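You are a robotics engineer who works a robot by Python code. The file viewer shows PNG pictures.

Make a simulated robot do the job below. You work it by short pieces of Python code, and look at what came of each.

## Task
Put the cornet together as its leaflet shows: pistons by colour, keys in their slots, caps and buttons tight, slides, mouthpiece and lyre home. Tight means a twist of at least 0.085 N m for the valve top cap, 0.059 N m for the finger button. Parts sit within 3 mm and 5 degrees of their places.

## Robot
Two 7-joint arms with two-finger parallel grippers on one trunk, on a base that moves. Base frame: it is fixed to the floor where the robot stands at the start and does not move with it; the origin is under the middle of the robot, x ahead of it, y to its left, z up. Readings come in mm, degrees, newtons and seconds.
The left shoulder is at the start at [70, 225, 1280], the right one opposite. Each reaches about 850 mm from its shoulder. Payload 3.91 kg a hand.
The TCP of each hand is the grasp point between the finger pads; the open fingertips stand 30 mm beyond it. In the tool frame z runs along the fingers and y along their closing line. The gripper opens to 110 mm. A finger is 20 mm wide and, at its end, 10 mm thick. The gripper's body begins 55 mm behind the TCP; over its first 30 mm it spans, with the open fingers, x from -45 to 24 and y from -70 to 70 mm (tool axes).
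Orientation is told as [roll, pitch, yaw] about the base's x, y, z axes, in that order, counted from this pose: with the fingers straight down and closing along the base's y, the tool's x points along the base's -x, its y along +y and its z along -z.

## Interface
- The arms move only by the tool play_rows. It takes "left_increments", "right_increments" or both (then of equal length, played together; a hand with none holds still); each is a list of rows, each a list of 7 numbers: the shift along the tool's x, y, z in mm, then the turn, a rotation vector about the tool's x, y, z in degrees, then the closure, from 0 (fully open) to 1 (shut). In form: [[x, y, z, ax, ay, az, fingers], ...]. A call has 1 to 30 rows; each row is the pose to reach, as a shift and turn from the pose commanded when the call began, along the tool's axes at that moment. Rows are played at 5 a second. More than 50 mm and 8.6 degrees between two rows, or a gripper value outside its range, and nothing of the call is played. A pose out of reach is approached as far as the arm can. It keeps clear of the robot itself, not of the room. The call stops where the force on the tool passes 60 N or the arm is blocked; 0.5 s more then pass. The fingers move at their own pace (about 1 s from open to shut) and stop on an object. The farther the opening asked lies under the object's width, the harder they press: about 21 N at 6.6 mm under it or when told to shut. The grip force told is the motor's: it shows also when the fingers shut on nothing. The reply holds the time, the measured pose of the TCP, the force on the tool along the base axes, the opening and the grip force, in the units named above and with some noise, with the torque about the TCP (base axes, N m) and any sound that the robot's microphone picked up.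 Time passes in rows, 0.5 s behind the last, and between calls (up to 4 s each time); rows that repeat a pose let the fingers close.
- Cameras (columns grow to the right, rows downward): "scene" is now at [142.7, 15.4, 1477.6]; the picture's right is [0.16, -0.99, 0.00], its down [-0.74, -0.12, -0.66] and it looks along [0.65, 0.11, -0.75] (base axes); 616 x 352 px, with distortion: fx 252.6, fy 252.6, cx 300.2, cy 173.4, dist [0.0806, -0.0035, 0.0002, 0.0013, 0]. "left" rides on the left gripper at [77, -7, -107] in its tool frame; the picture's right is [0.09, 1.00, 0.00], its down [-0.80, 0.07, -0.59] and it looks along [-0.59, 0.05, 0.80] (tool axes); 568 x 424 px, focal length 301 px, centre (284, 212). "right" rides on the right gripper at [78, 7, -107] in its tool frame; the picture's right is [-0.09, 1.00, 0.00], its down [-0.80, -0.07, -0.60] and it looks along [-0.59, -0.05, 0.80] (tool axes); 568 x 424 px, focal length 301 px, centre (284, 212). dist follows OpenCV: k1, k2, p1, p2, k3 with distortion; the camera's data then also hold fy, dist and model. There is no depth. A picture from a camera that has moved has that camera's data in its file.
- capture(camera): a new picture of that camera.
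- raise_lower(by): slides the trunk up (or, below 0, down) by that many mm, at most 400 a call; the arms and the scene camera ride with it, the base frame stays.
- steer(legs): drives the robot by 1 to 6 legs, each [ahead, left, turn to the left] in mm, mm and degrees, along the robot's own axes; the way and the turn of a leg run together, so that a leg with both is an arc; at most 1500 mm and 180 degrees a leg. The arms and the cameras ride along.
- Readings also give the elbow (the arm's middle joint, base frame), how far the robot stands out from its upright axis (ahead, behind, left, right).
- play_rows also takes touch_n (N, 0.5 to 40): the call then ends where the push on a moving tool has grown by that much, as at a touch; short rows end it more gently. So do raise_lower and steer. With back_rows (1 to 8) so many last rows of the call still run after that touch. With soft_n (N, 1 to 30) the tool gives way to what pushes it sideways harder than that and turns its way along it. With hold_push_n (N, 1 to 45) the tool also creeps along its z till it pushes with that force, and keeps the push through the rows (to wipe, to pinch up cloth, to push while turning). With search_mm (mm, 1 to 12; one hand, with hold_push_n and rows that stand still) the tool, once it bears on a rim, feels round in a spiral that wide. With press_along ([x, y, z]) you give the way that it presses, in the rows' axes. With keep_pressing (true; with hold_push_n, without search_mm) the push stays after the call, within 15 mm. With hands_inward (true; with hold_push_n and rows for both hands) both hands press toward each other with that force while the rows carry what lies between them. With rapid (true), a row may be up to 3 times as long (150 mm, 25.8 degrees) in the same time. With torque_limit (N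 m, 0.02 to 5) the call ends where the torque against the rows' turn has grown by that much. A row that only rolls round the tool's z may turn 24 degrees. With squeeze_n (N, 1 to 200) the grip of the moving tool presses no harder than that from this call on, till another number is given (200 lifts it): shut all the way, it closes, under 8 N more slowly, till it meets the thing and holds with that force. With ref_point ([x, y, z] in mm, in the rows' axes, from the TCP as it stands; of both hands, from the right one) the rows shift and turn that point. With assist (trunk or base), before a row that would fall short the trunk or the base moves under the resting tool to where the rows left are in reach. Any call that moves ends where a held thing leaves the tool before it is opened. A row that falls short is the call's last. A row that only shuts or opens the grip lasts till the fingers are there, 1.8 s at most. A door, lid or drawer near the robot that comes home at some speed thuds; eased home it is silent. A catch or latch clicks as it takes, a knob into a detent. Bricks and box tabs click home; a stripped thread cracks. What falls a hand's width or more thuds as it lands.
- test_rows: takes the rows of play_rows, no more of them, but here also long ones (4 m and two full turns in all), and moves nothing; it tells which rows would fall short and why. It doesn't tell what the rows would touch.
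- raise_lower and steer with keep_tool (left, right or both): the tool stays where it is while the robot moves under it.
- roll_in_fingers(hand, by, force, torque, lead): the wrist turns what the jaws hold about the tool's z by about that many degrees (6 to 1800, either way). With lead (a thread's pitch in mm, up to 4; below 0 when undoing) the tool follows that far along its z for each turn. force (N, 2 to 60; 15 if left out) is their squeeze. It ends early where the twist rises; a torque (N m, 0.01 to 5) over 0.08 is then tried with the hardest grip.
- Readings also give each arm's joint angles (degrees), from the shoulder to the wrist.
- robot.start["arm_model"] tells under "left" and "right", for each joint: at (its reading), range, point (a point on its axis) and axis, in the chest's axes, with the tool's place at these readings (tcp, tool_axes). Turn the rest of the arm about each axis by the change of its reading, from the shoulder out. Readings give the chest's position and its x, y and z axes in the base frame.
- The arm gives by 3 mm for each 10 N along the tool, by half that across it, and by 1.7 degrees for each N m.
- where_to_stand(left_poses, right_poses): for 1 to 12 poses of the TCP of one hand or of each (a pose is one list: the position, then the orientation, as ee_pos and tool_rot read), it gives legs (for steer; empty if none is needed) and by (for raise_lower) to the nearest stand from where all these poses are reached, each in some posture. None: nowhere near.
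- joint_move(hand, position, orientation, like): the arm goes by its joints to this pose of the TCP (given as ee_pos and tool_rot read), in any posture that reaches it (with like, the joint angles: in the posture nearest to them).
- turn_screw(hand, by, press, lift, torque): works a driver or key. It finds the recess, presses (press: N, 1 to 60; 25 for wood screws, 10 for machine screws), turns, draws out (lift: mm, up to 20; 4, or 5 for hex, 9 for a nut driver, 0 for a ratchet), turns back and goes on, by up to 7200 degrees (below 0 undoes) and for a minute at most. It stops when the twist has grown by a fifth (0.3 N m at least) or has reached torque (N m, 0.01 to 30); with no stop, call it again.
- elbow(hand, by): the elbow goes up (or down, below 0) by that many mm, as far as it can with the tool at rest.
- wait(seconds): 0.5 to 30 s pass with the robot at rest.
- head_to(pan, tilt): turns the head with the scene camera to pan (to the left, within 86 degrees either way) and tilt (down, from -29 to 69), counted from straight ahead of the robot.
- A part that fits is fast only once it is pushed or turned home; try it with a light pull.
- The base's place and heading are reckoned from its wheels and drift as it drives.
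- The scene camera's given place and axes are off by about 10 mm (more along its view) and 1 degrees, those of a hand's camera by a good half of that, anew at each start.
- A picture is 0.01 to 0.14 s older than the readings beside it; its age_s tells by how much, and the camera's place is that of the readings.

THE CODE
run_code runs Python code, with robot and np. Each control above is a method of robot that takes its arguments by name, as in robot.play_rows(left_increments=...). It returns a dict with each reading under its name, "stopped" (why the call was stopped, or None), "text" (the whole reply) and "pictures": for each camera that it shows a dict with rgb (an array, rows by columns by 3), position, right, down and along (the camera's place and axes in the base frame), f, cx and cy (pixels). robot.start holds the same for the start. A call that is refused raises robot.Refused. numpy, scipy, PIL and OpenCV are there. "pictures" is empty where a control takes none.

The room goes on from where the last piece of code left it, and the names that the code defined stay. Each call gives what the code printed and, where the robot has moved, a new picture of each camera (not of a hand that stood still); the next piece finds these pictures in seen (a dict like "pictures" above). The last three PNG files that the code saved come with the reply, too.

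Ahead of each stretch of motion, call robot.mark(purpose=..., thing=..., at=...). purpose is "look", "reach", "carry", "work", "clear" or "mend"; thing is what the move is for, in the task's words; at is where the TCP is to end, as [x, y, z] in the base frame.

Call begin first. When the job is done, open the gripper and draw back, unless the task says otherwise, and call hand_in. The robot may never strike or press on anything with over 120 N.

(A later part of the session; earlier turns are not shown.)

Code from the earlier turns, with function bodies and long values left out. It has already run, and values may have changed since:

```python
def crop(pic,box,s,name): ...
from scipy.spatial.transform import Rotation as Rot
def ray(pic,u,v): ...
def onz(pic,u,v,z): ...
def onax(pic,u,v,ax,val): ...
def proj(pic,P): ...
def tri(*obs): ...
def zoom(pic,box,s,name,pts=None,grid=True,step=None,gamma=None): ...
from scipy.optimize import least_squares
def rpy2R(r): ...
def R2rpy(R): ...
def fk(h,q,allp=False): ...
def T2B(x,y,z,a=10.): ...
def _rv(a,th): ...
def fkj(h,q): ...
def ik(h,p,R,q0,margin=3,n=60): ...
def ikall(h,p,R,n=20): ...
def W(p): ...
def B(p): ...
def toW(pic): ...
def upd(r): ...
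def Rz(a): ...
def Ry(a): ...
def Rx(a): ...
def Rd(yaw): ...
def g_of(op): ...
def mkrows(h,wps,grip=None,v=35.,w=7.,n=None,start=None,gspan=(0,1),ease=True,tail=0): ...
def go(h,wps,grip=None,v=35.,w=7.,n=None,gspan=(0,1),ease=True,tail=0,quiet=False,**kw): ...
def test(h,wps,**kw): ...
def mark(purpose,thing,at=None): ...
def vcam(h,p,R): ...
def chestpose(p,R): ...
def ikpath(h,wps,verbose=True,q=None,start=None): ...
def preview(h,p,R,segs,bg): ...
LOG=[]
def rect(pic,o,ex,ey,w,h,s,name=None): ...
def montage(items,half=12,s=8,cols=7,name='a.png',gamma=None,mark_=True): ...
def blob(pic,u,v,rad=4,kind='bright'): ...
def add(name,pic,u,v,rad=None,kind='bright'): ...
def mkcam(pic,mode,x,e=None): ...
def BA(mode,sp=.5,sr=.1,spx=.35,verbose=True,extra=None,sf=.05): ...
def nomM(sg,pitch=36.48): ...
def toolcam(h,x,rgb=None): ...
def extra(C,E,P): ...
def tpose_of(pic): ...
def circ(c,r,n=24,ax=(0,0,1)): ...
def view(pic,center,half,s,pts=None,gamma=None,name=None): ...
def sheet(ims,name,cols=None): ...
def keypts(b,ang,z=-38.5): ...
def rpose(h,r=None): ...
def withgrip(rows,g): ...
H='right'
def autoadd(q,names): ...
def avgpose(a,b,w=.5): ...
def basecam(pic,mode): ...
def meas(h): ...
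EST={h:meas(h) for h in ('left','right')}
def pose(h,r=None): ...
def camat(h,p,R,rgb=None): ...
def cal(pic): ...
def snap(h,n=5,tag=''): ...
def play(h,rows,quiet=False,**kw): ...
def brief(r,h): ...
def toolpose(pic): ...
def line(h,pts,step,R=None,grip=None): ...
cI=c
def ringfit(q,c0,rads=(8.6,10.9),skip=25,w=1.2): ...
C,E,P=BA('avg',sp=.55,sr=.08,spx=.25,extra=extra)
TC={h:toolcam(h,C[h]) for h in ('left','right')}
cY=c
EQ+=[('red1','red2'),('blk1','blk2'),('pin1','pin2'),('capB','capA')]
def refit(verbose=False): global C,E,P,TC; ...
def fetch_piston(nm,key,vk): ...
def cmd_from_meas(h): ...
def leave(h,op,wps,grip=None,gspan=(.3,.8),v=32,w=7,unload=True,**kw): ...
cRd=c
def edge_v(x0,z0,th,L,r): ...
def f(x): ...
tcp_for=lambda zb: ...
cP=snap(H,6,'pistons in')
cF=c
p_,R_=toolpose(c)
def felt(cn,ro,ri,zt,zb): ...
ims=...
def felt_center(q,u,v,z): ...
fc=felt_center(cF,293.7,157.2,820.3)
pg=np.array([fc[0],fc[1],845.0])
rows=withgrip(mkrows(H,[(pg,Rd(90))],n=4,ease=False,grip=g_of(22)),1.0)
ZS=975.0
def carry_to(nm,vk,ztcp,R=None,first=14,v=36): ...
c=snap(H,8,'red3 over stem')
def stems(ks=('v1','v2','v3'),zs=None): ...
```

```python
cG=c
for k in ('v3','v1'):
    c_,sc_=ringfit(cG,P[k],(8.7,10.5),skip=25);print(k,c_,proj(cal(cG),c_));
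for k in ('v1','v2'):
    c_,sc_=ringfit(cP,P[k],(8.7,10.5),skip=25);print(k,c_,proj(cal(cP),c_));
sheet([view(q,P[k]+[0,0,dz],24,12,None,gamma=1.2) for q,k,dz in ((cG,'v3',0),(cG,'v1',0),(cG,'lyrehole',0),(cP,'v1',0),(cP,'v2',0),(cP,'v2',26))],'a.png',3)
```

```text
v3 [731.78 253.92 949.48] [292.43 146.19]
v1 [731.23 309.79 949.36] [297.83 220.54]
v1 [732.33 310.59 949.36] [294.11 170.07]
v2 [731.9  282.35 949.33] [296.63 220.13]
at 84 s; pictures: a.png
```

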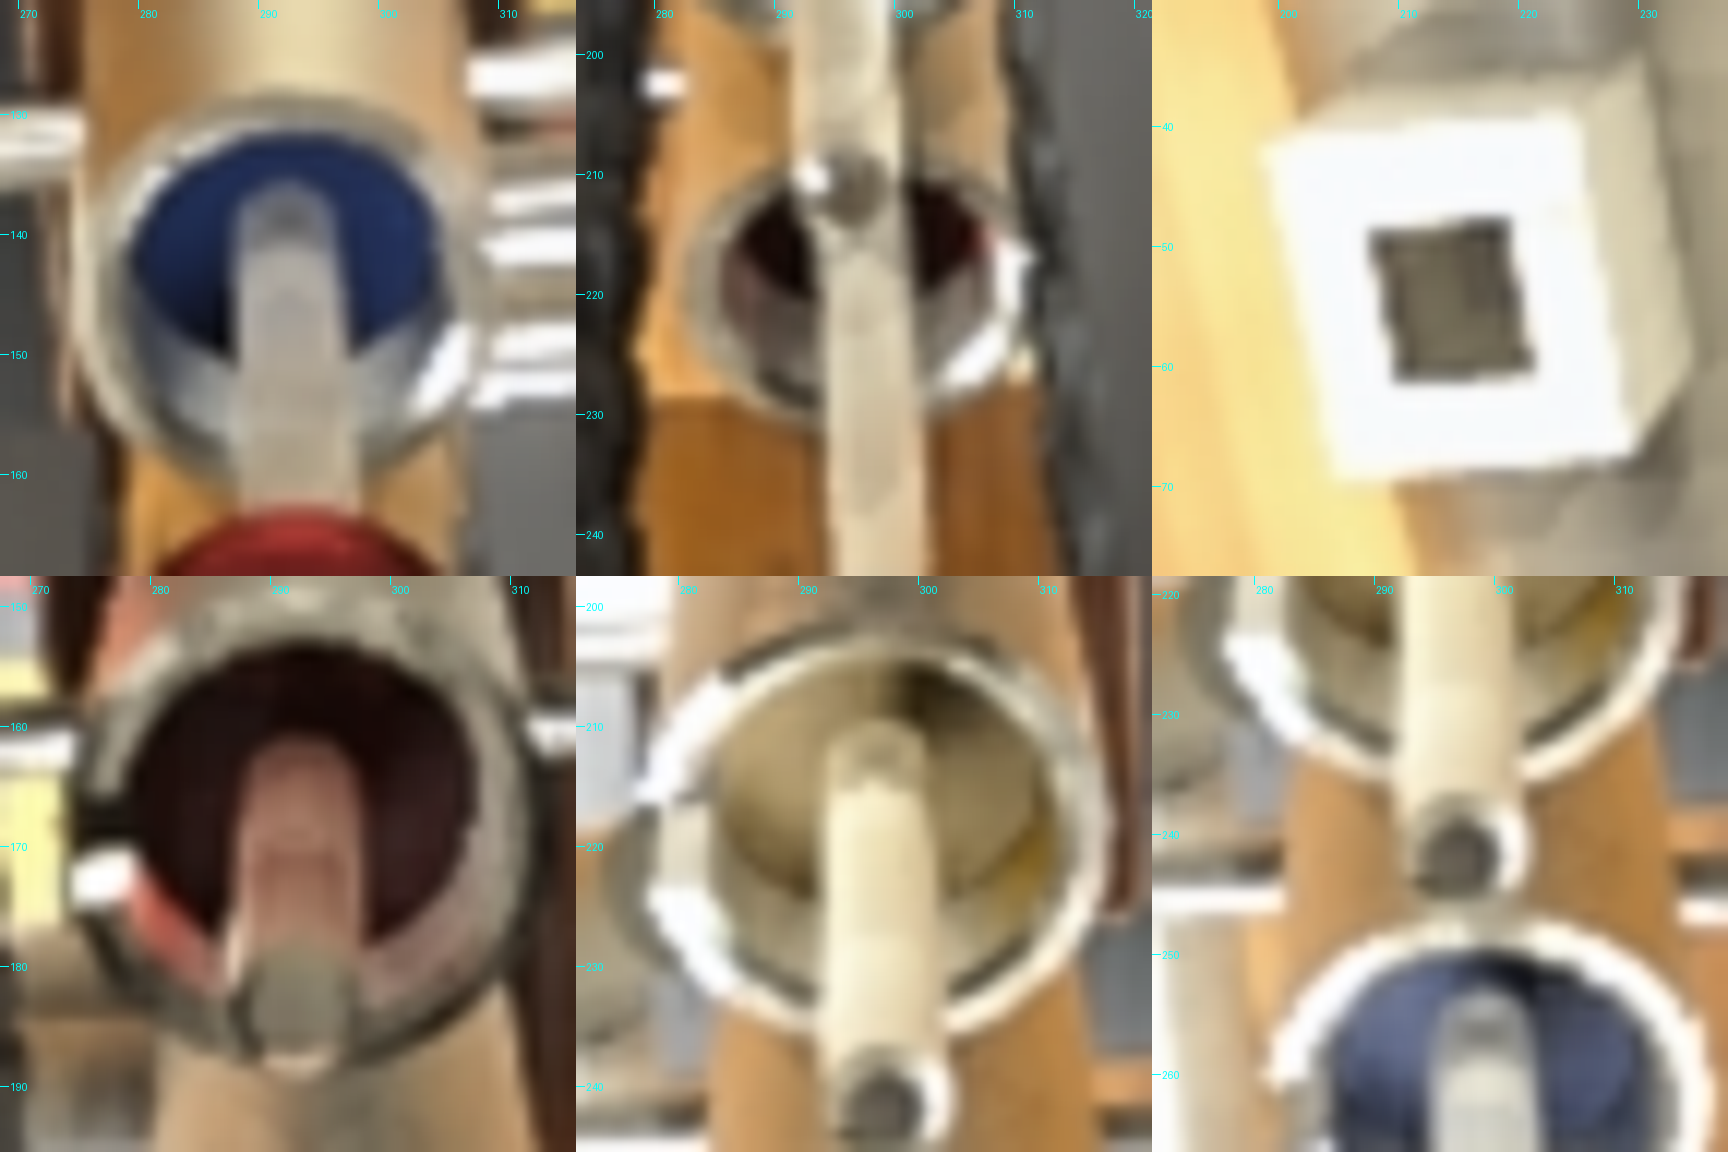

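```python
add('v3',cG,292.3,145.9);add('v1',cG,297.6,220.4);add('lyrehole',cG,214.6,54.6);add('scBR',cG,254,33,7)
add('v1',cP,292.9,169.4);add('v2',cP,296.5,220.0)
add('st1',cP,292.2,183.2);add('st1',cG,299.0,246.7);add('st2',cP,297.2,241.5);add('st2',cG,296.2,211.1)
EQ.append(('st1','st2'))
_extra=extra
def extra(C,E,P):
    return np.r_[_extra(C,E,P),(P['st1']-P['v1'])[:2]/.25,(P['st2']-P['v2'])[:2]/.25]
refit(True)
for k in ('v1','v2','v3','st1','st2','lyrehole'): print(k,P[k])
p_,R_=toolpose(cG);print(p_,R2rpy(R_),EST[H][0]);ZS=P['st1'][2]
print('stem in tool',R_.T@(np.r_[P['v3'][:2],ZS]-p_))
cc=dict(TC[H]);cc['rgb']=cG['rgb']
hole=onz(cc,293.2,178.7,24.7);print('hole',hole)
zoom(cc,(270,155,315,200),20,'a.png',step=5,gamma=.7,pts=proj(cc,np.vstack([circ(hole,7.5),circ(hole,3.1,12),circ(hole+[0,0,3.2],3.1,12),circ(hole+[0,0,3.2],7.5)])))
```

```text
avg cost 102.9
  right [-4.8   0.32  7.29 -0.16  0.19 -0.71  0.  ] +- [0.24 0.26 0.39 0.06 0.06 0.07 0.05]
  left [-3.07  0.8   5.1  -0.06  0.4   0.29 -0.  ] +- [0.7  0.54 0.77 0.16 0.2  0.15 0.05]
  scene [-0.99 14.07 18.81 -1.04  0.86 -0.62 -0.  ] +- [2.79 2.69 1.95 0.24 0.24 0.15 0.05]
  pic 0 right rms 0.25 [ 0.66  0.46 -0.3   0.01 -0.02  0.06] []
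  pic 1 left rms 0.20 [ 0.44 -0.51  0.59 -0.   -0.03 -0.03] []
  pic 4 right rms 0.07 [-0.07  0.16 -0.17 -0.    0.02  0.04] []
  pic 5 right rms 0.04 [-0.24  0.28 -0.01  0.01  0.03 -0.01] []
  pic 6 scene rms 0.18 [-0.01  0.   -0.04 -0.    0.   -0.  ] []
  pic 7 right rms 0.22 [-0.54 -0.69 -0.34  0.19 -0.18 -0.05] []
  pic 8 right rms 0.20 [ 0.12  0.94  0.16 -0.02  0.08  0.  ] []
  pic 9 right rms 0.28 [ 0.52  0.39  0.04 -0.08  0.04 -0.01] []
  pic 10 right rms 0.21 [ 0.09  0.49  0.51 -0.06  0.02  0.  ] []
  pic 12 right rms 0.13 [-0.31  0.51 -0.17  0.01 -0.01  0.04] []
  pic 14 right rms 0.18 [-0.29 -1.01  0.7   0.04  0.    0.  ] []
  pic 19 right rms 0.19 [ 0.36 -0.26 -0.11 -0.08 -0.02 -0.06] []
  pic 27 right rms 0.19 [-0.54 -0.42 -0.53  0.01  0.04 -0.02] []
  pic 28 right rms 0.20 [-0.03 -0.37 -0.38 -0.03  0.06  0.01] []
  pic 30 right rms 0.11 [-0.1  -0.07  0.18 -0.   -0.03  0.03] []
v1 [731.56 309.64 949.21]
v2 [731.69 281.57 949.21]
v3 [731.87 253.54 949.32]
st1 [731.4  309.86 975.65]
st2 [731.84 281.6  975.72]
lyrehole [765.9  201.72 956.29]
[ 732.31  252.32 1013.11] [ 0.19 -0.24 90.17] [ 732.03  252.86 1012.96]
stem in tool [-1.06  0.32 37.47]
hole [-0.24 -0.1  24.7 ]
at 84 s; pictures: a.png
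```

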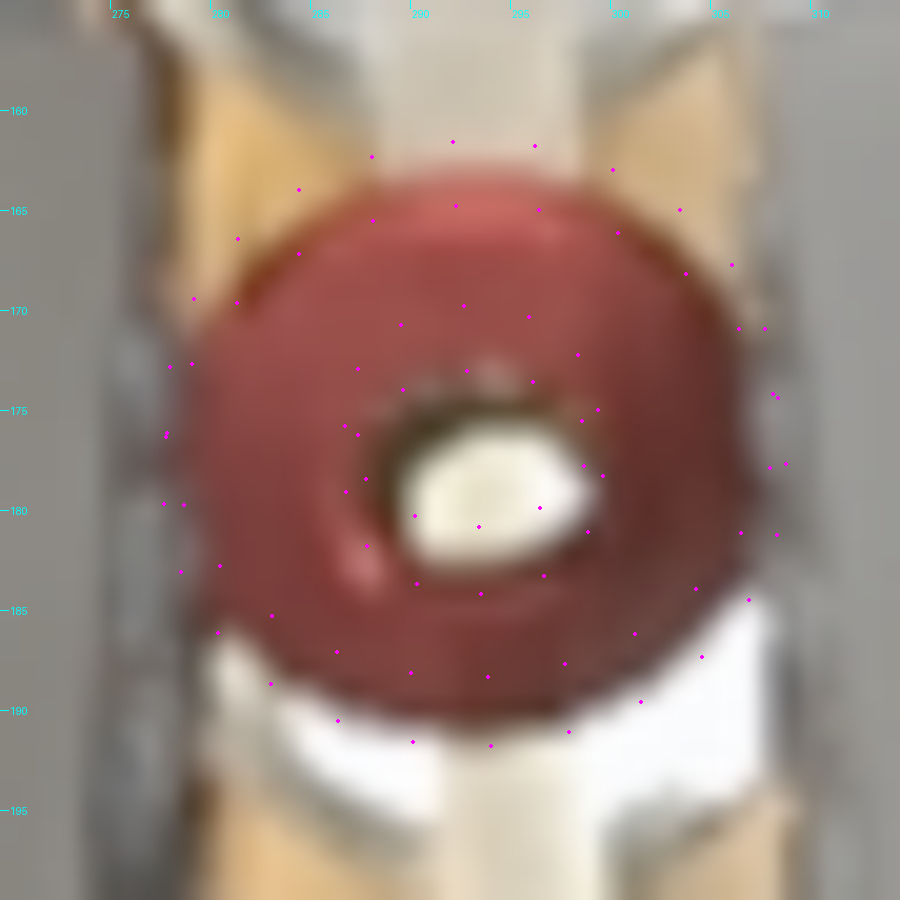

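```python
EST[H]=toolpose(cG)
def thread(nm,vk,hole_t,zend,R=None,touch=3,zslow=None):
    R=Rd(90) if R is None else R
    d=R@np.array(hole_t);t=P[vk][:2]-d[:2];z0=EST[H][0][2]
    zs=zslow or (ZS-d[2]-1)
    mark('work',nm,[t[0],t[1],zend])
    rows=line(H,[[t[0],t[1],z0-3],[t[0],t[1],zs],[t[0],t[1],zend]],[3.1,2.2,4.5],R=R)
    return play(H,rows,touch_n=touch)
r=thread('red felt washer','v3',[-.4,0,24.7],981.5)
c=snap(H,5,'red3 threaded');zoom(c,(255,130,335,230),9,'a.png',step=5,gamma=.7)
```

```text
right t=86.9 p=[732.1 253.3 981.7] (meas-pred [0.8 0.5 0.6]) rpy=[-0.1 -0.1 89.9] F=[-1.8  0.2 -0.3] T=[0.007, 0.039, 0.02] open=13.6 gf=10.5 q=[ 104   -5 -112   83  -68   16   89]
at 87 s; pictures: scene, right, a.png
```

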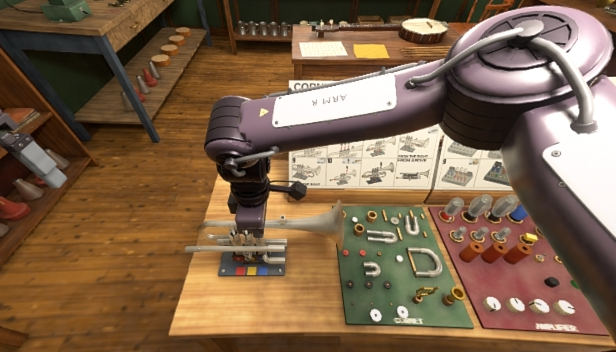

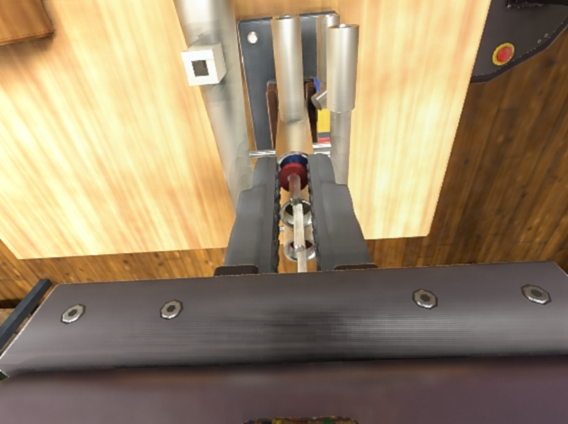

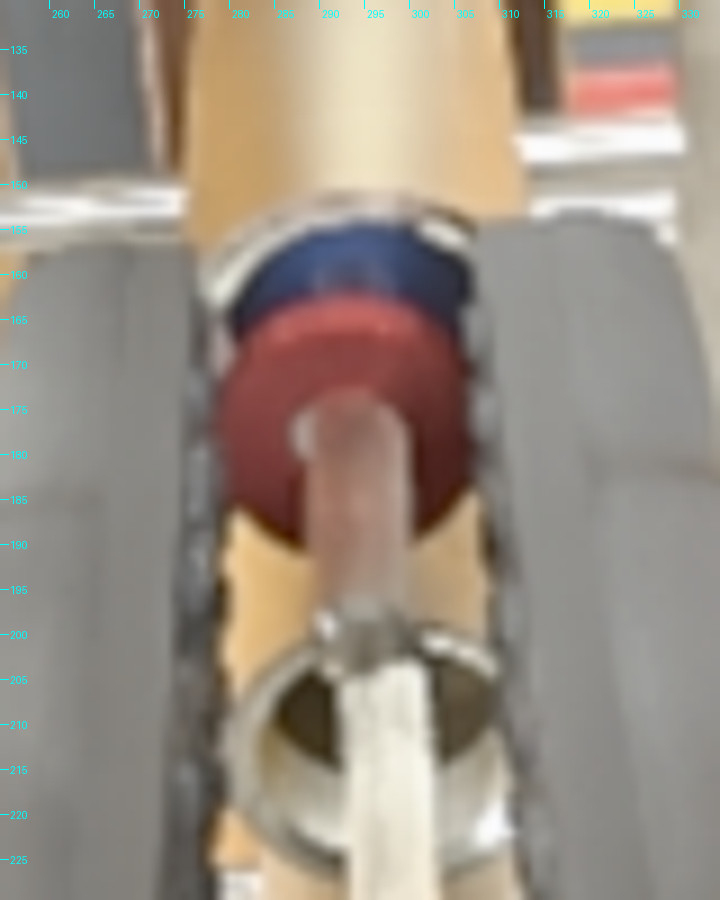

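```python
mark('clear','red felt washer',EST[H][0])
play(H,[[0,0,0,0,0,0,g_of(24)]])
c=snap(H,5,'red3 dropped');zoom(c,(255,130,335,230),9,'a.png',step=5,gamma=.7,pts=proj(cal(c),circ(P['v3']+[0,0,-6.5],7)))
```

```text
right t=87.7 p=[732.3 253.4 981.8] (meas-pred [1.  0.6 0.7]) rpy=[-0.1 -0.1 89.8] F=[-0.2  0.5  0.6] T=[-0.039, 0.007, 0.01] open=24.4 gf=0.0 q=[ 104   -5 -112   83  -68   16   89]
at 88 s; pictures: scene, right, a.png
```

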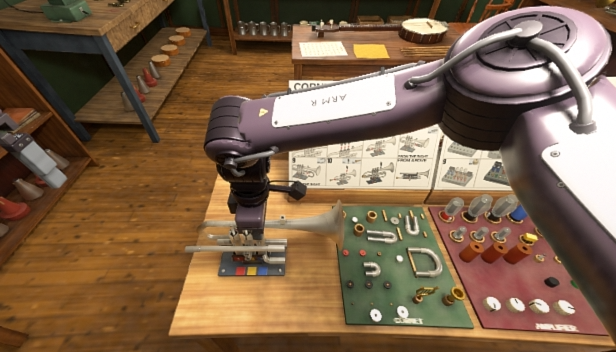

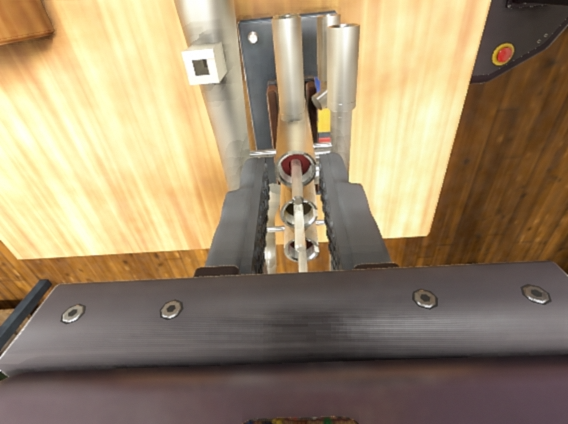

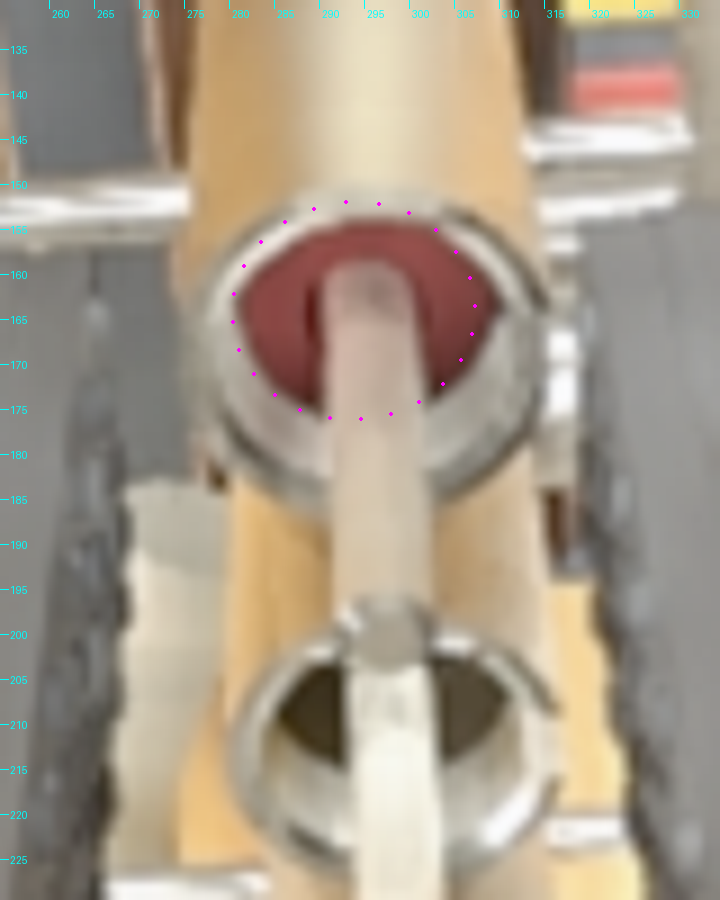

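```python
def back_to(nm,pf,R=None,up=34,grip=None,v=38,zc=1050):
    R=Rd(90) if R is None else R
    p0,R0=EST[H];pf=np.array(pf,float);ya=min(pf[1],-8)
    wps=[(p0+[0,0,up],R0),([p0[0]+(pf[0]-p0[0])*.1,p0[1]-70,zc],R0),([p0[0]+(pf[0]-p0[0])*.6,50,zc-3],R),([pf[0],ya-3,985],R),([pf[0],ya if pf[1]<0 else pf[1]-12,max(915,pf[2]+25)],R),(pf,R)]
    mark('reach',nm,pf)
    return go(H,wps,v=v,w=8,grip=grip,gspan=(.2,.7))
back_to('red felt washer',[748.5,-7.9,868])
c=snap(H,6,'over red2');cF=c
zoom(c,(255,120,335,200),11,'a.png',step=5,gamma=.7,pts=proj(cal(c),np.vstack([circ([748.5,-7.9,820.3],r_) for r_ in (7.1,3)])))
```

```text
right t=91.1 p=[747.8  -8.7 868.9] (meas-pred [-1.3 -1.5  1.6]) rpy=[-0.   0.1 90.1] F=[-0.1  0.9 -0.2] T=[0.01, -0.002, 0.0] open=24.4 gf=0.0 q=[  95   34 -126   98  -57   -1   63]
at 91 s; pictures: scene, right, a.png
```

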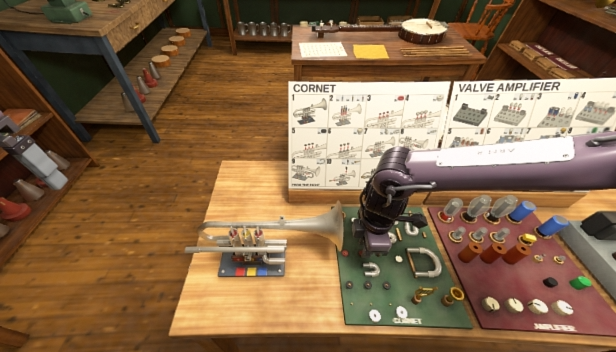

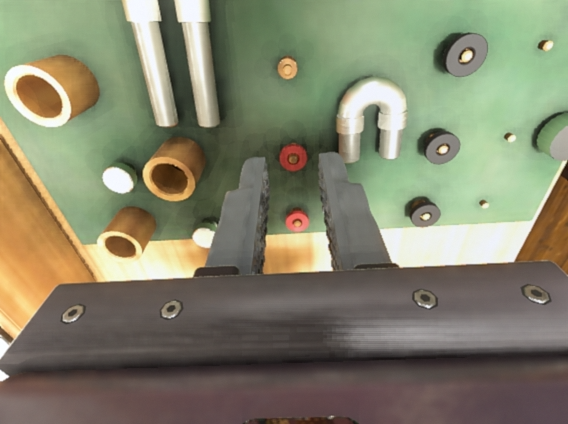

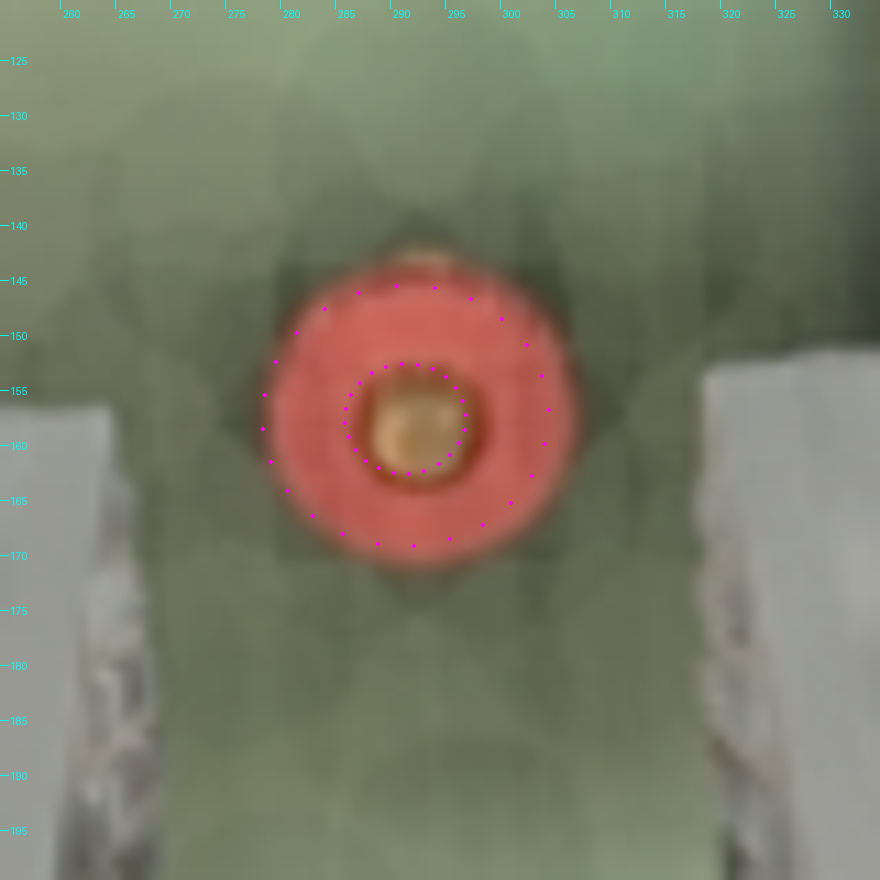

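```python
LM={'blk1':(2.9,'bright'),'blk2':(2.9,'bright'),'blk3':(2.9,'bright'),'pin1':(3.6,'ng'),'pin2':(3.6,'ng'),'pin3':(3.6,'ng'),'btn1':(10,'bright'),'btn2':(10,'bright'),'lyrehole':(4.3,'dark'),'scBR':(6.5,'bright')}
def locate(q,auto=(),man=(),sp=.7,sr=.1,setest=True,verbose=True):
    h=q['h'];p0,R0=q['est'];cam=camat(h,p0,R0);ob=[(np.array(a,float),np.array(b,float),'m') for a,b in man]
    for k in auto:
        u,v=proj(cam,P[k]);d=(P[k]-cam['position'])@cam['along']
        if not(8<u<560 and 8<v<262): continue
        rad,kind=LM[k];ob.append((P[k],np.array(blob(q,u,v,rad*300.6/d*np.hypot(1,np.hypot(u-284,v-212)/300.6*.7),kind)),k))
    X=np.array([o[0] for o in ob]);U=np.array([o[1] for o in ob])
    mk=lambda x:(p0+x[:3],Rot.from_rotvec(np.radians(x[3:])).as_matrix()@R0)
    f=lambda x:np.r_[((np.atleast_2d(proj(camat(h,*mk(x)),X))-U)/.35).ravel(),x[:3]/sp,x[3:]/sr]
    so=least_squares(f,np.zeros(6),loss='soft_l1',f_scale=1.5)
    q['est']=mk(so.x)
    if setest: EST[h]=q['est']
    if verbose: print('located',q['est'][0],'shift',so.x,[(o[2],(so.fun[2*j:2*j+2]*.35).round(1).tolist()) for j,o in enumerate(ob)])
    return q['est']
locate(cF,['blk1','blk2','blk3','pin1','pin2','pin3','btn2'])
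fc=onz(cal(cF),292.9,158.3,820.3);print(fc)
def grab(nm,pg,R,op,sq,lo,hi):
    mark('reach',nm,pg)
    r=play(H,withgrip(mkrows(H,[(pg,R)],n=4,ease=False,grip=g_of(op)),1.0),squeeze_n=sq)
    assert lo<r[H+'_opening']<hi
grab('red felt washer',[fc[0],fc[1],845.0],Rd(90),22,10,12.5,15.5)
carry_to('red felt washer','v2',1011.5)
c=snap(H,8,'red2 over stem');cG=c
zoom(c,(255,80,335,230),10,'a.png',step=5,gamma=.8,pts=proj(cal(c),stems()))
```

```text
located [748.21  -9.38 869.42] shift [ 0.4  -0.64  0.53 -0.05 -0.01  0.14] [('blk1', [-0.4, -0.0]), ('blk2', [-0.3, -0.1]), ('blk3', [0.1, -0.0]), ('pin1', [-0.0, 0.1]), ('pin2', [0.0, -0.1]), ('pin3', [0.2, -0.1]), ('btn2', [0.1, 0.4])]
[748.1   -7.85 820.3 ]
right t=93.5 p=[748.2  -7.7 845.3] (meas-pred [0.5 0.4 1. ]) rpy=[ 0.   0.1 89.9] F=[ 0.2 -1.2  0.6] T=[-0.016, 0.023, -0.01] open=13.2 gf=10.3 q=[  91   33 -125   95  -56   -2   62]
right t=97.3 p=[ 732.3  282.3 1011.4] (meas-pred [ 1.   1.2 -0.2]) rpy=[ 0.  -0.1 89.9] F=[-0.8  0.2 -0.6] T=[0.0, 0.0, 0.01] open=13.2 gf=10.0 q=[ 108  -10 -112   79  -68   22   90]
at 97 s; pictures: scene, right, a.png
```

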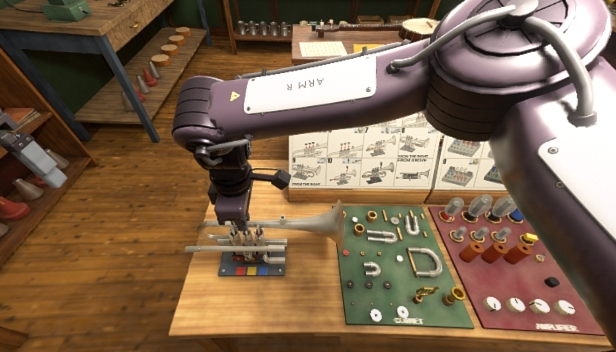

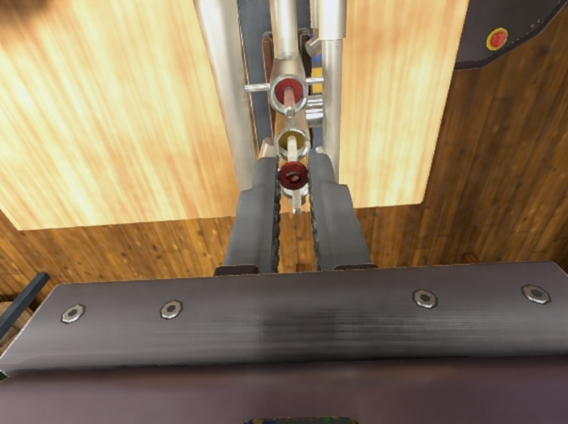

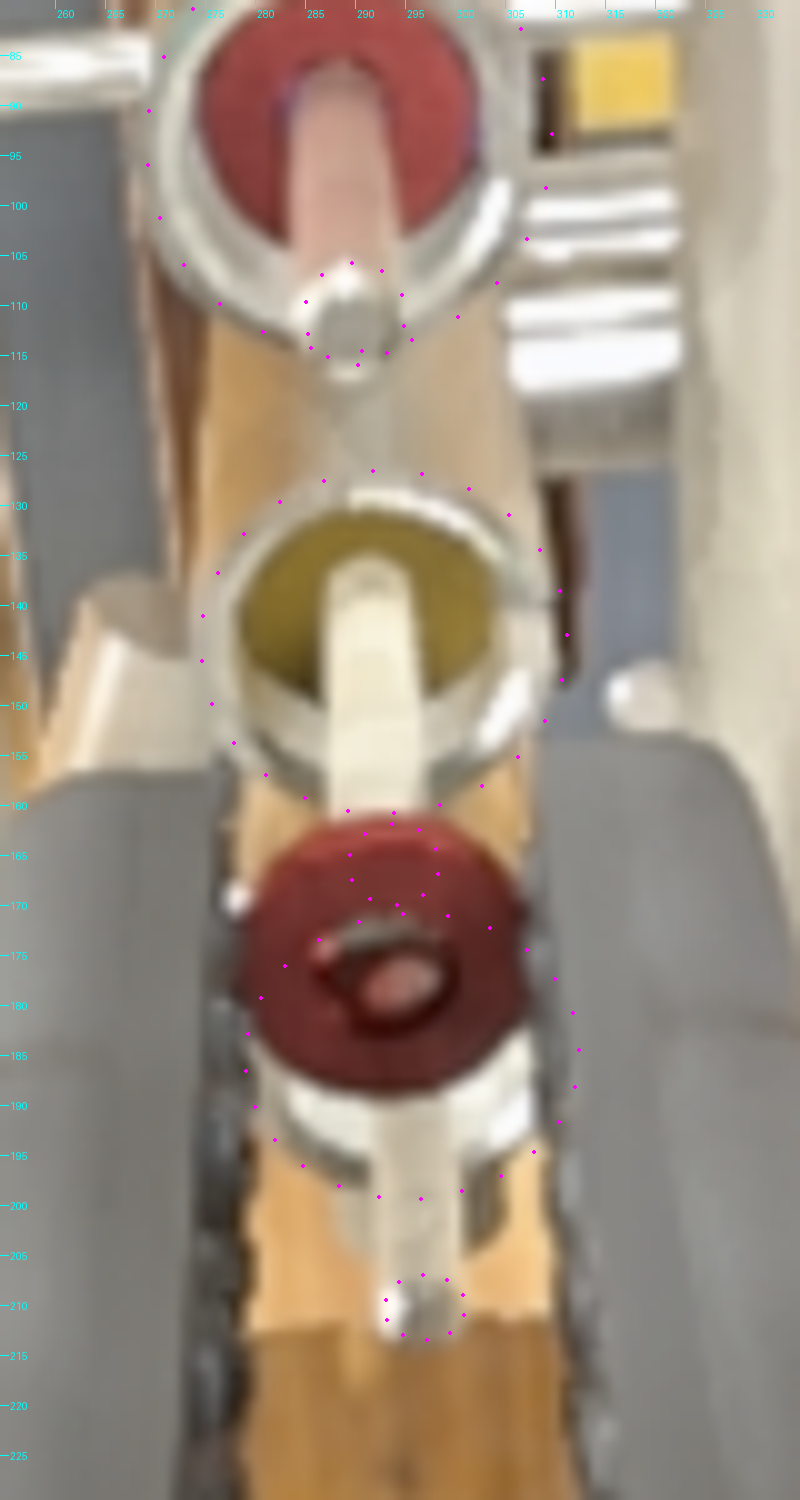

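```python
P['st3']=np.r_[P['v3'][:2],ZS]
locate(cG,[],[(P['st3'],(289.0,111.9)),(P['st1'],(296.4,210.4)),(P['v2'],(291.6,144.3)),(P['v3'],(288.1,93.6))])
hole=onz(TC[H],293.0,176.6,25.0);print(hole)
P['v2']=P['v2']-[.4,0,0]
r=thread('red felt washer','v2',hole,981.5)
P['v2']=P['v2']+[.4,0,0]
c=snap(H,5,'red2 threaded');a=zoom(c,(255,130,335,230),8,None,step=5,gamma=.7)
if not r['stopped']:
    mark('clear','red felt washer',EST[H][0]);play(H,[[0,0,0,0,0,0,g_of(24)]])
c=snap(H,5,'red2 dropped');b=zoom(c,(255,130,335,230),8,None,step=5,gamma=.7,pts=proj(cal(c),circ(P['v2']+[0,0,-6.5],7.5)))
sheet([a,b],'a.png')
```

```text
located [ 731.72  282.25 1011.43] shift [-0.54  0.    0.04  0.04  0.03 -0.  ] [('m', [-0.2, -0.9]), ('m', [-0.1, 0.1]), ('m', [0.3, -0.0]), ('m', [0.2, 0.8])]
[ 0.75 -0.13 25.  ]
right t=99.7 p=[731.5 282.5 981.5] (meas-pred [ 1.4  0.7 -0.2]) rpy=[ 0.  -0.  89.9] F=[ 0.3  0.8 -0.6] T=[0.036, -0.027, -0.01] open=13.2 gf=10.2 q=[ 104  -11 -114   77  -66   19   90]
right t=100.5 p=[731.8 282.7 981.5] (meas-pred [1.2 0.8 0.2]) rpy=[ 0.  -0.  89.8] F=[ 0.6  0.3 -0.7] T=[-0.01, 0.002, -0.02] open=24.4 gf=0.0 q=[ 104  -11 -114   77  -67   19   90]
at 101 s; pictures: scene, right, a.png
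```

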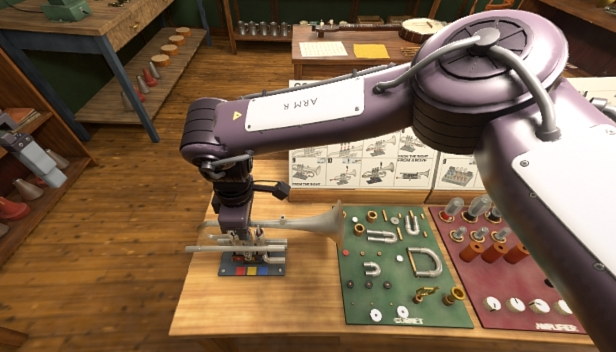

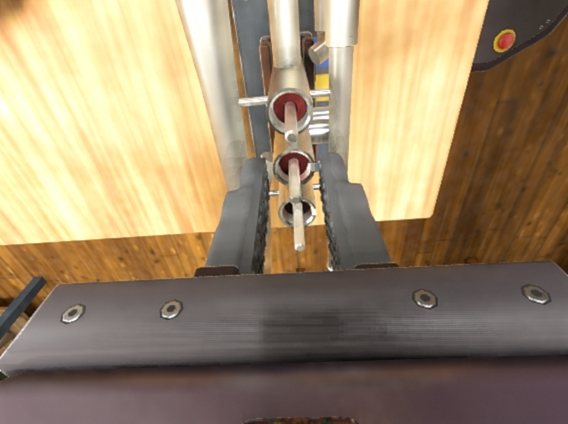

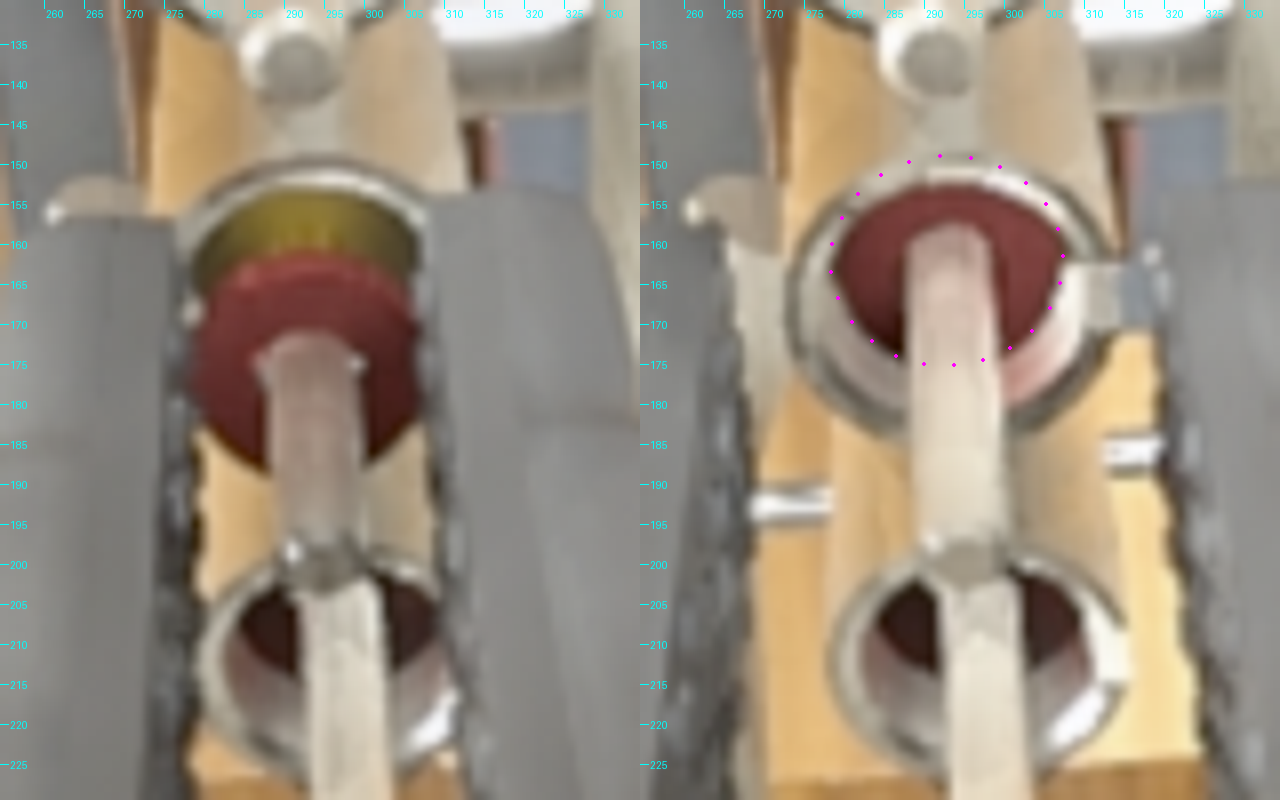

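```python
cH=c
for k in ('v3','v2','v1'):
    c_,sc_=ringfit(cH,P[k],(8.7,10.5),skip=25);print(k,c_,proj(cal(cH),c_))
sheet([view(cH,P[k],26,11,None,gamma=1.2) for k in ('v3','v2','v1','st3','st2','st1')],'a.png',3)
```

```text
v3 [730.57 253.44 949.32] [291.87 112.2 ]
v2 [731.39 281.27 949.21] [293.69 167.95]
v1 [731.16 309.44 949.21] [297.1  213.03]
at 101 s; pictures: a.png
```

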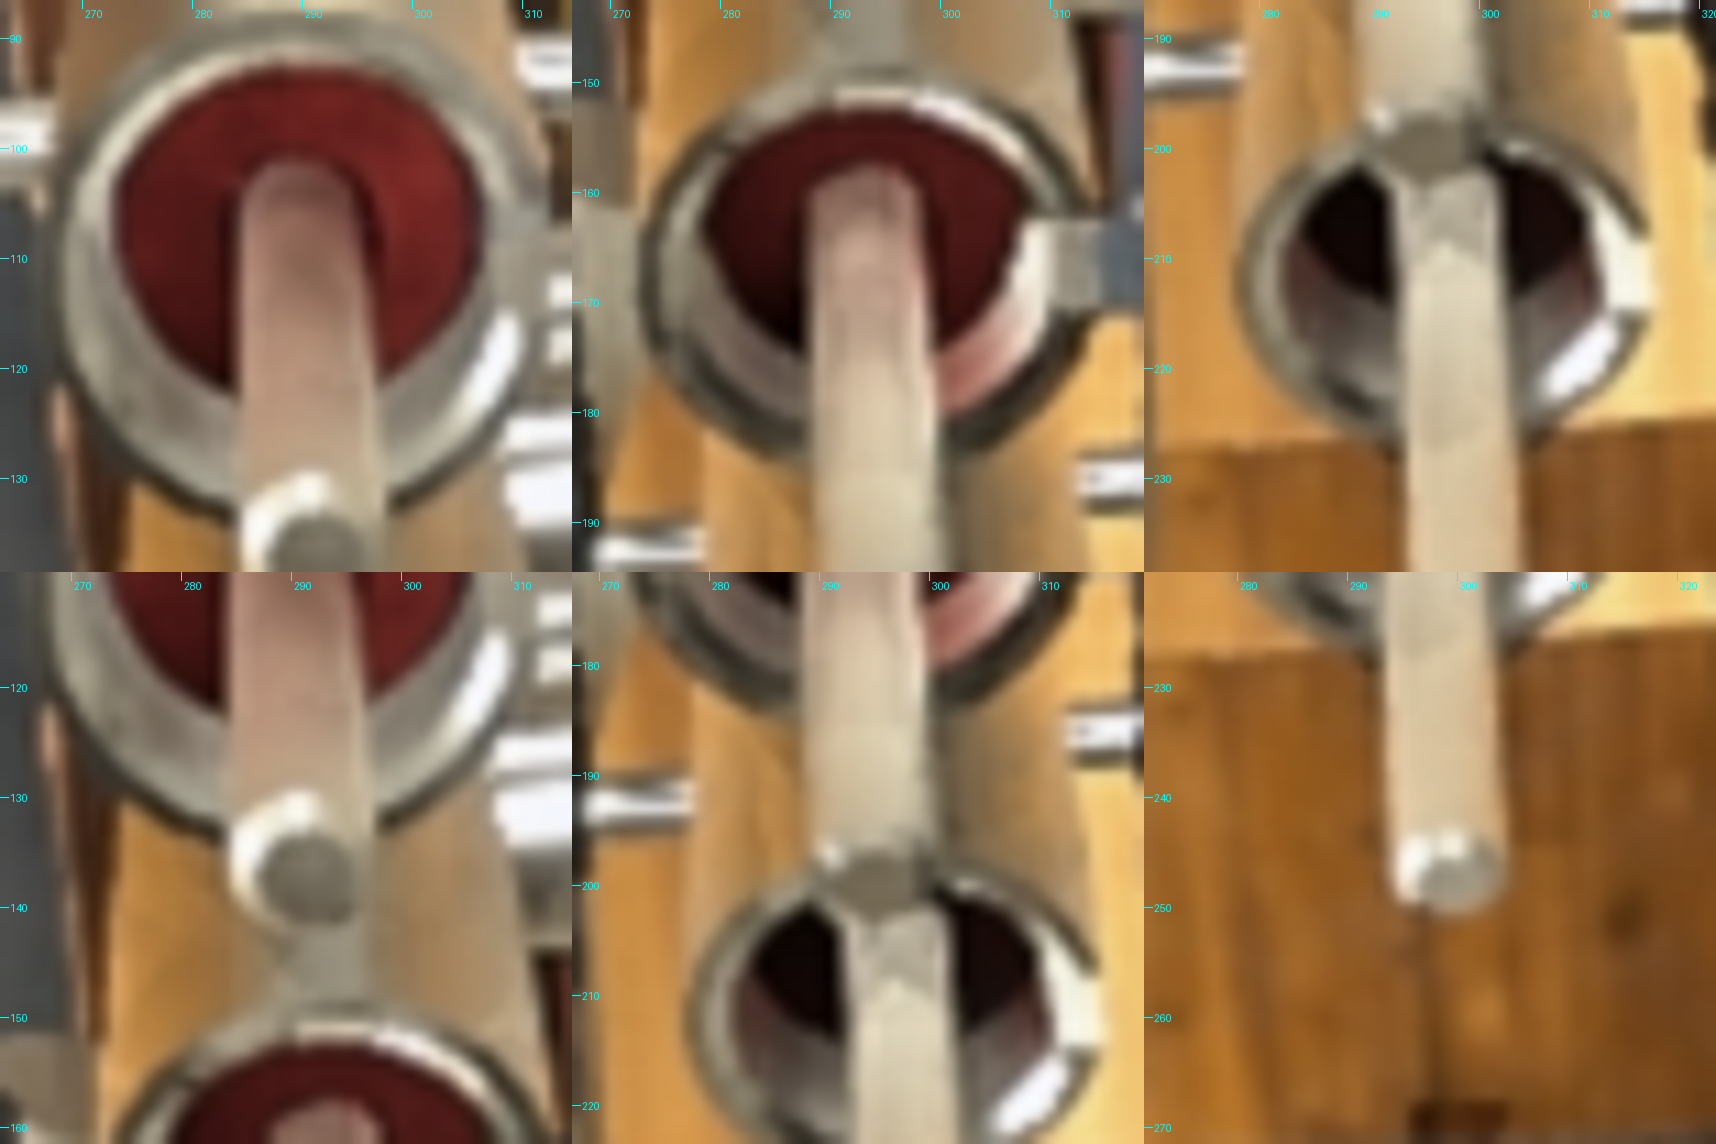

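```python
add('v3',cH,289.9,112.2);add('v2',cH,293.6,167.6);add('v1',cH,297.0,212.9)
add('st3',cH,291.3,137.4);add('st2',cH,294.8,199.4);add('st1',cH,299.3,247.5)
add('st3',cI,291.8,202.9)
add('st3',cG,289.0,112.2);add('st1',cG,296.4,210.6);add('v2',cG,291.6,144.3);add('v3',cG,288.1,93.9)
refit(True)
for k in ('v1','v2','v3','st1','st2','st3','lyrehole'): print(k,P[k])
print(toolpose(cH)[0],EST[H][0])
```

```text
avg cost 114.2
  right [-4.67  0.29  7.27 -0.16  0.17 -0.68 -0.  ] +- [0.22 0.26 0.38 0.06 0.06 0.07 0.05]
  left [-3.1   0.78  5.11 -0.07  0.41  0.3  -0.  ] +- [0.7  0.54 0.77 0.16 0.2  0.15 0.05]
  scene [-1.21 13.86 18.8  -1.04  0.87 -0.59 -0.  ] +- [2.79 2.69 1.93 0.24 0.24 0.15 0.05]
  pic 0 right rms 0.25 [ 0.76  0.51 -0.26  0.01 -0.02  0.06] []
  pic 1 left rms 0.21 [ 0.53 -0.49  0.63 -0.   -0.04 -0.03] []
  pic 4 right rms 0.08 [-0.03  0.14 -0.16 -0.01  0.01  0.04] []
  pic 5 right rms 0.04 [-0.26  0.27 -0.03  0.01  0.03 -0.01] []
  pic 6 scene rms 0.18 [-0.01  0.   -0.04 -0.    0.   -0.  ] []
  pic 7 right rms 0.22 [-0.56 -0.7  -0.32  0.2  -0.18 -0.05] []
  pic 8 right rms 0.20 [ 0.1   0.93  0.17 -0.02  0.08  0.  ] []
  pic 9 right rms 0.28 [ 0.5   0.39  0.05 -0.08  0.04 -0.01] []
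  pic 10 right rms 0.22 [ 0.16  0.54  0.48 -0.05  0.01  0.  ] []
  pic 12 right rms 0.13 [-0.23  0.54 -0.22  0.02 -0.02  0.03] []
  pic 14 right rms 0.18 [-0.3  -0.98  0.71  0.04  0.    0.  ] []
  pic 19 right rms 0.19 [ 0.38 -0.24 -0.1  -0.08 -0.02 -0.06] []
  pic 27 right rms 0.21 [-0.43 -0.42 -0.46  0.01  0.04 -0.01] []
  pic 28 right rms 0.21 [ 0.1  -0.3  -0.4  -0.02  0.05  0.01] []
  pic 30 right rms 0.18 [ 0.12  0.04  0.68 -0.01 -0.03  0.  ] []
  pic 34 right rms 0.19 [-0.63 -0.23  0.07 -0.    0.03  0.01] []
  pic 36 right rms 0.22 [-0.15 -0.04 -0.63  0.01  0.01  0.03] []
v1 [731.79 309.72 949.3 ]
v2 [731.93 281.66 949.27]
v3 [731.99 253.7  949.45]
st1 [731.63 310.01 976.19]
st2 [732.09 281.87 976.26]
st3 [731.79 253.88 977.15]
lyrehole [766.1  201.83 956.34]
[732.52 283.31 981.  ] [731.82 282.71 981.49]
at 101 s; pictures: none, as the robot has not moved
```

```python
EST[H]=toolpose(cH);ZS=976.3
RT=Rx(22)@Rd(90)
fc=np.array([748.2,37.1,818.8]);pg=fc-26*RT[:,2];pf=pg-22*RT[:,2]
p0,R0=EST[H]
wps=[(p0+[0,0,34],R0),([734,210,1050],Rx(3)@R0),([742,60,1047],Rx(13)@R0),([748,-12,985],RT),([748.2,0,912],RT),(pf,RT)]
ikpath(H,wps)
mark('reach','red felt washer',pg)
go(H,wps,v=38,w=8)
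c=snap(H,6,'over red1');cF=c
locate(cF,['blk1','blk2','blk3','pin1','pin2','pin3','btn2'])
zoom(c,(255,120,335,200),11,'a.png',step=5,gamma=.7,pts=proj(cal(c),np.vstack([circ([748.2,37.1,820.3],r_) for r_ in (7.5,3.1)])))
```

```text
[ 733.  283. 1015.] [ 0. -0. 90.] q [ 108.  -11. -112.   77.  -69.   22.   89.] err 0.0 worst 0.1
[ 734  210 1050] [ 0. -3. 90.] q [ 112.    6. -109.   94.  -69.   21.   88.] err 0.2 worst 0.2
[ 742   60 1047] [  0. -13.  90.] q [ 113.   40. -114.  111.  -63.   18.   73.] err 0.0 worst 0.2
[748 -12 985] [  0. -22.  90.] q [ 107.   55. -121.  109.  -53.   17.   55.] err 0.0 worst 0.3
[748.   0. 912.] [  0. -22.  90.] q [  97.   50. -124.  104.  -44.   12.   53.] err 0.1 worst 0.3
[748.  19. 863.] [  0. -22.  90.] q [  90.   44. -124.   98.  -39.    9.   53.] err 0.1 worst 0.3
right t=104.5 p=[748.6  17.8 864.2] (meas-pred [ 0.8 -2.4  1.7]) rpy=[ -0.1 -21.9  90.1] F=[0.6 0.3 0.5] T=[-0.04, -0.054, 0.0] open=24.4 gf=0.1 q=[  90   45 -124   99  -39    8   52]
located [749.62  16.77 864.53] shift [ 0.97 -1.03  0.31 -0.01 -0.14  0.09] [('blk1', [-0.4, -0.1]), ('blk2', [0.2, -0.5]), ('pin1', [-0.0, 0.3]), ('btn2', [-0.0, 0.3])]
at 104 s; pictures: scene, right, a.png
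```

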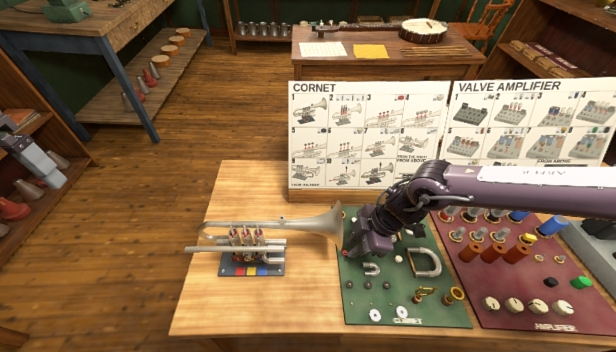

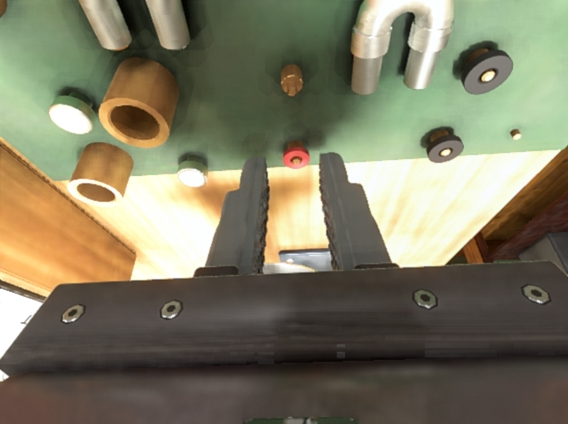

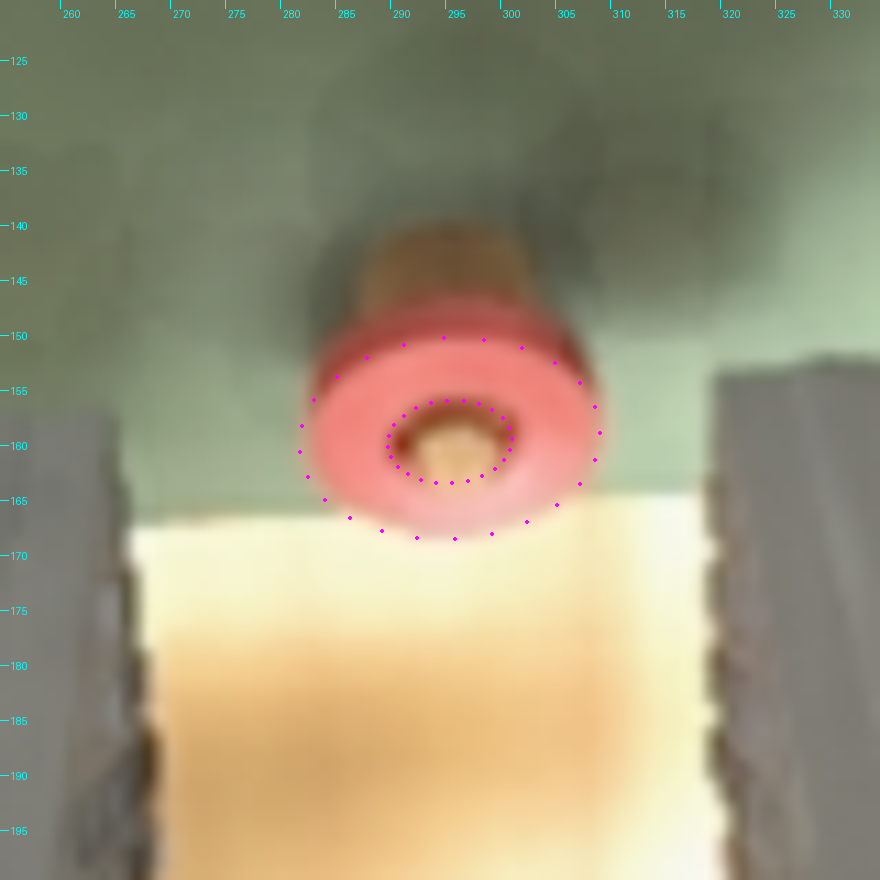

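```python
fc=np.array([748.1,37.1,818.8]);pg=fc-26*RT[:,2]
grab('red felt washer',pg,RT,22,10,12.5,15.5)
c0=snap(H,5,'red1 held');p0=EST[H][0]
t=np.r_[P['v1'][:2],ZS+12]-26*RT[:,2]
wps=[(p0+[0,-0.5,13],RT),([748,5,930],RT),([743,15,1025],RT),([735,120,1050],RT),([t[0],t[1]-18,1036],RT),(t,RT)]
ikpath(H,wps)
mark('carry','red felt washer',t)
go(H,wps,v=36)
c=snap(H,8,'red1 over stem');cG=c
sheet([zoom(c0,(255,140,335,220),10,None,step=5,gamma=.8),zoom(c,(255,60,335,210),10,None,step=5,gamma=.8,pts=proj(cal(c),stems()))],'a.png')
```

```text
right t=106.5 p=[748.   27.5 843.1] (meas-pred [-0.3  0.6  0.9]) rpy=[  0.1 -21.9  90. ] F=[ 0.8 -0.2  0.3] T=[0.028, 0.046, 0.0] open=13.5 gf=10.9 q=[  89   42 -126   97  -37    8   54]
[748.  27. 856.] [  0. -22.  90.] q [  90.   43. -125.   98.  -38.    9.   55.] err 0.0 worst 0.0
[748   5 930] [  0. -22.  90.] q [ 101.   50. -124.  105.  -46.   13.   56.] err 0.1 worst 0.1
[ 743   15 1025] [  0. -22.  90.] q [ 112.   53. -119.  112.  -56.   19.   62.] err 0.2 worst 0.2
[ 735  120 1050] [  0. -22.  90.] q [ 110.   38. -111.  112.  -54.   17.   78.] err 0.0 worst 0.2
[ 732.  282. 1036.] [  0. -22.  90.] q [ 105.    9. -106.   94.  -52.   14.   90.] err 0.0 worst 0.2
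[ 732.  300. 1012.] [  0. -22.  90.] q [ 102.    5. -108.   91.  -51.   13.   90.] err 0.0 worst 0.2
right t=110.4 p=[ 731.7  300.9 1012.9] (meas-pred [-0.1  1.6  0.9]) rpy=[  0. -22.  90.] F=[0.2 0.7 0.7] T=[0.012, 0.008, 0.01] open=13.5 gf=10.3 q=[ 101    6 -107   92  -51   11   90]
at 110 s; pictures: scene, right, a.png
```

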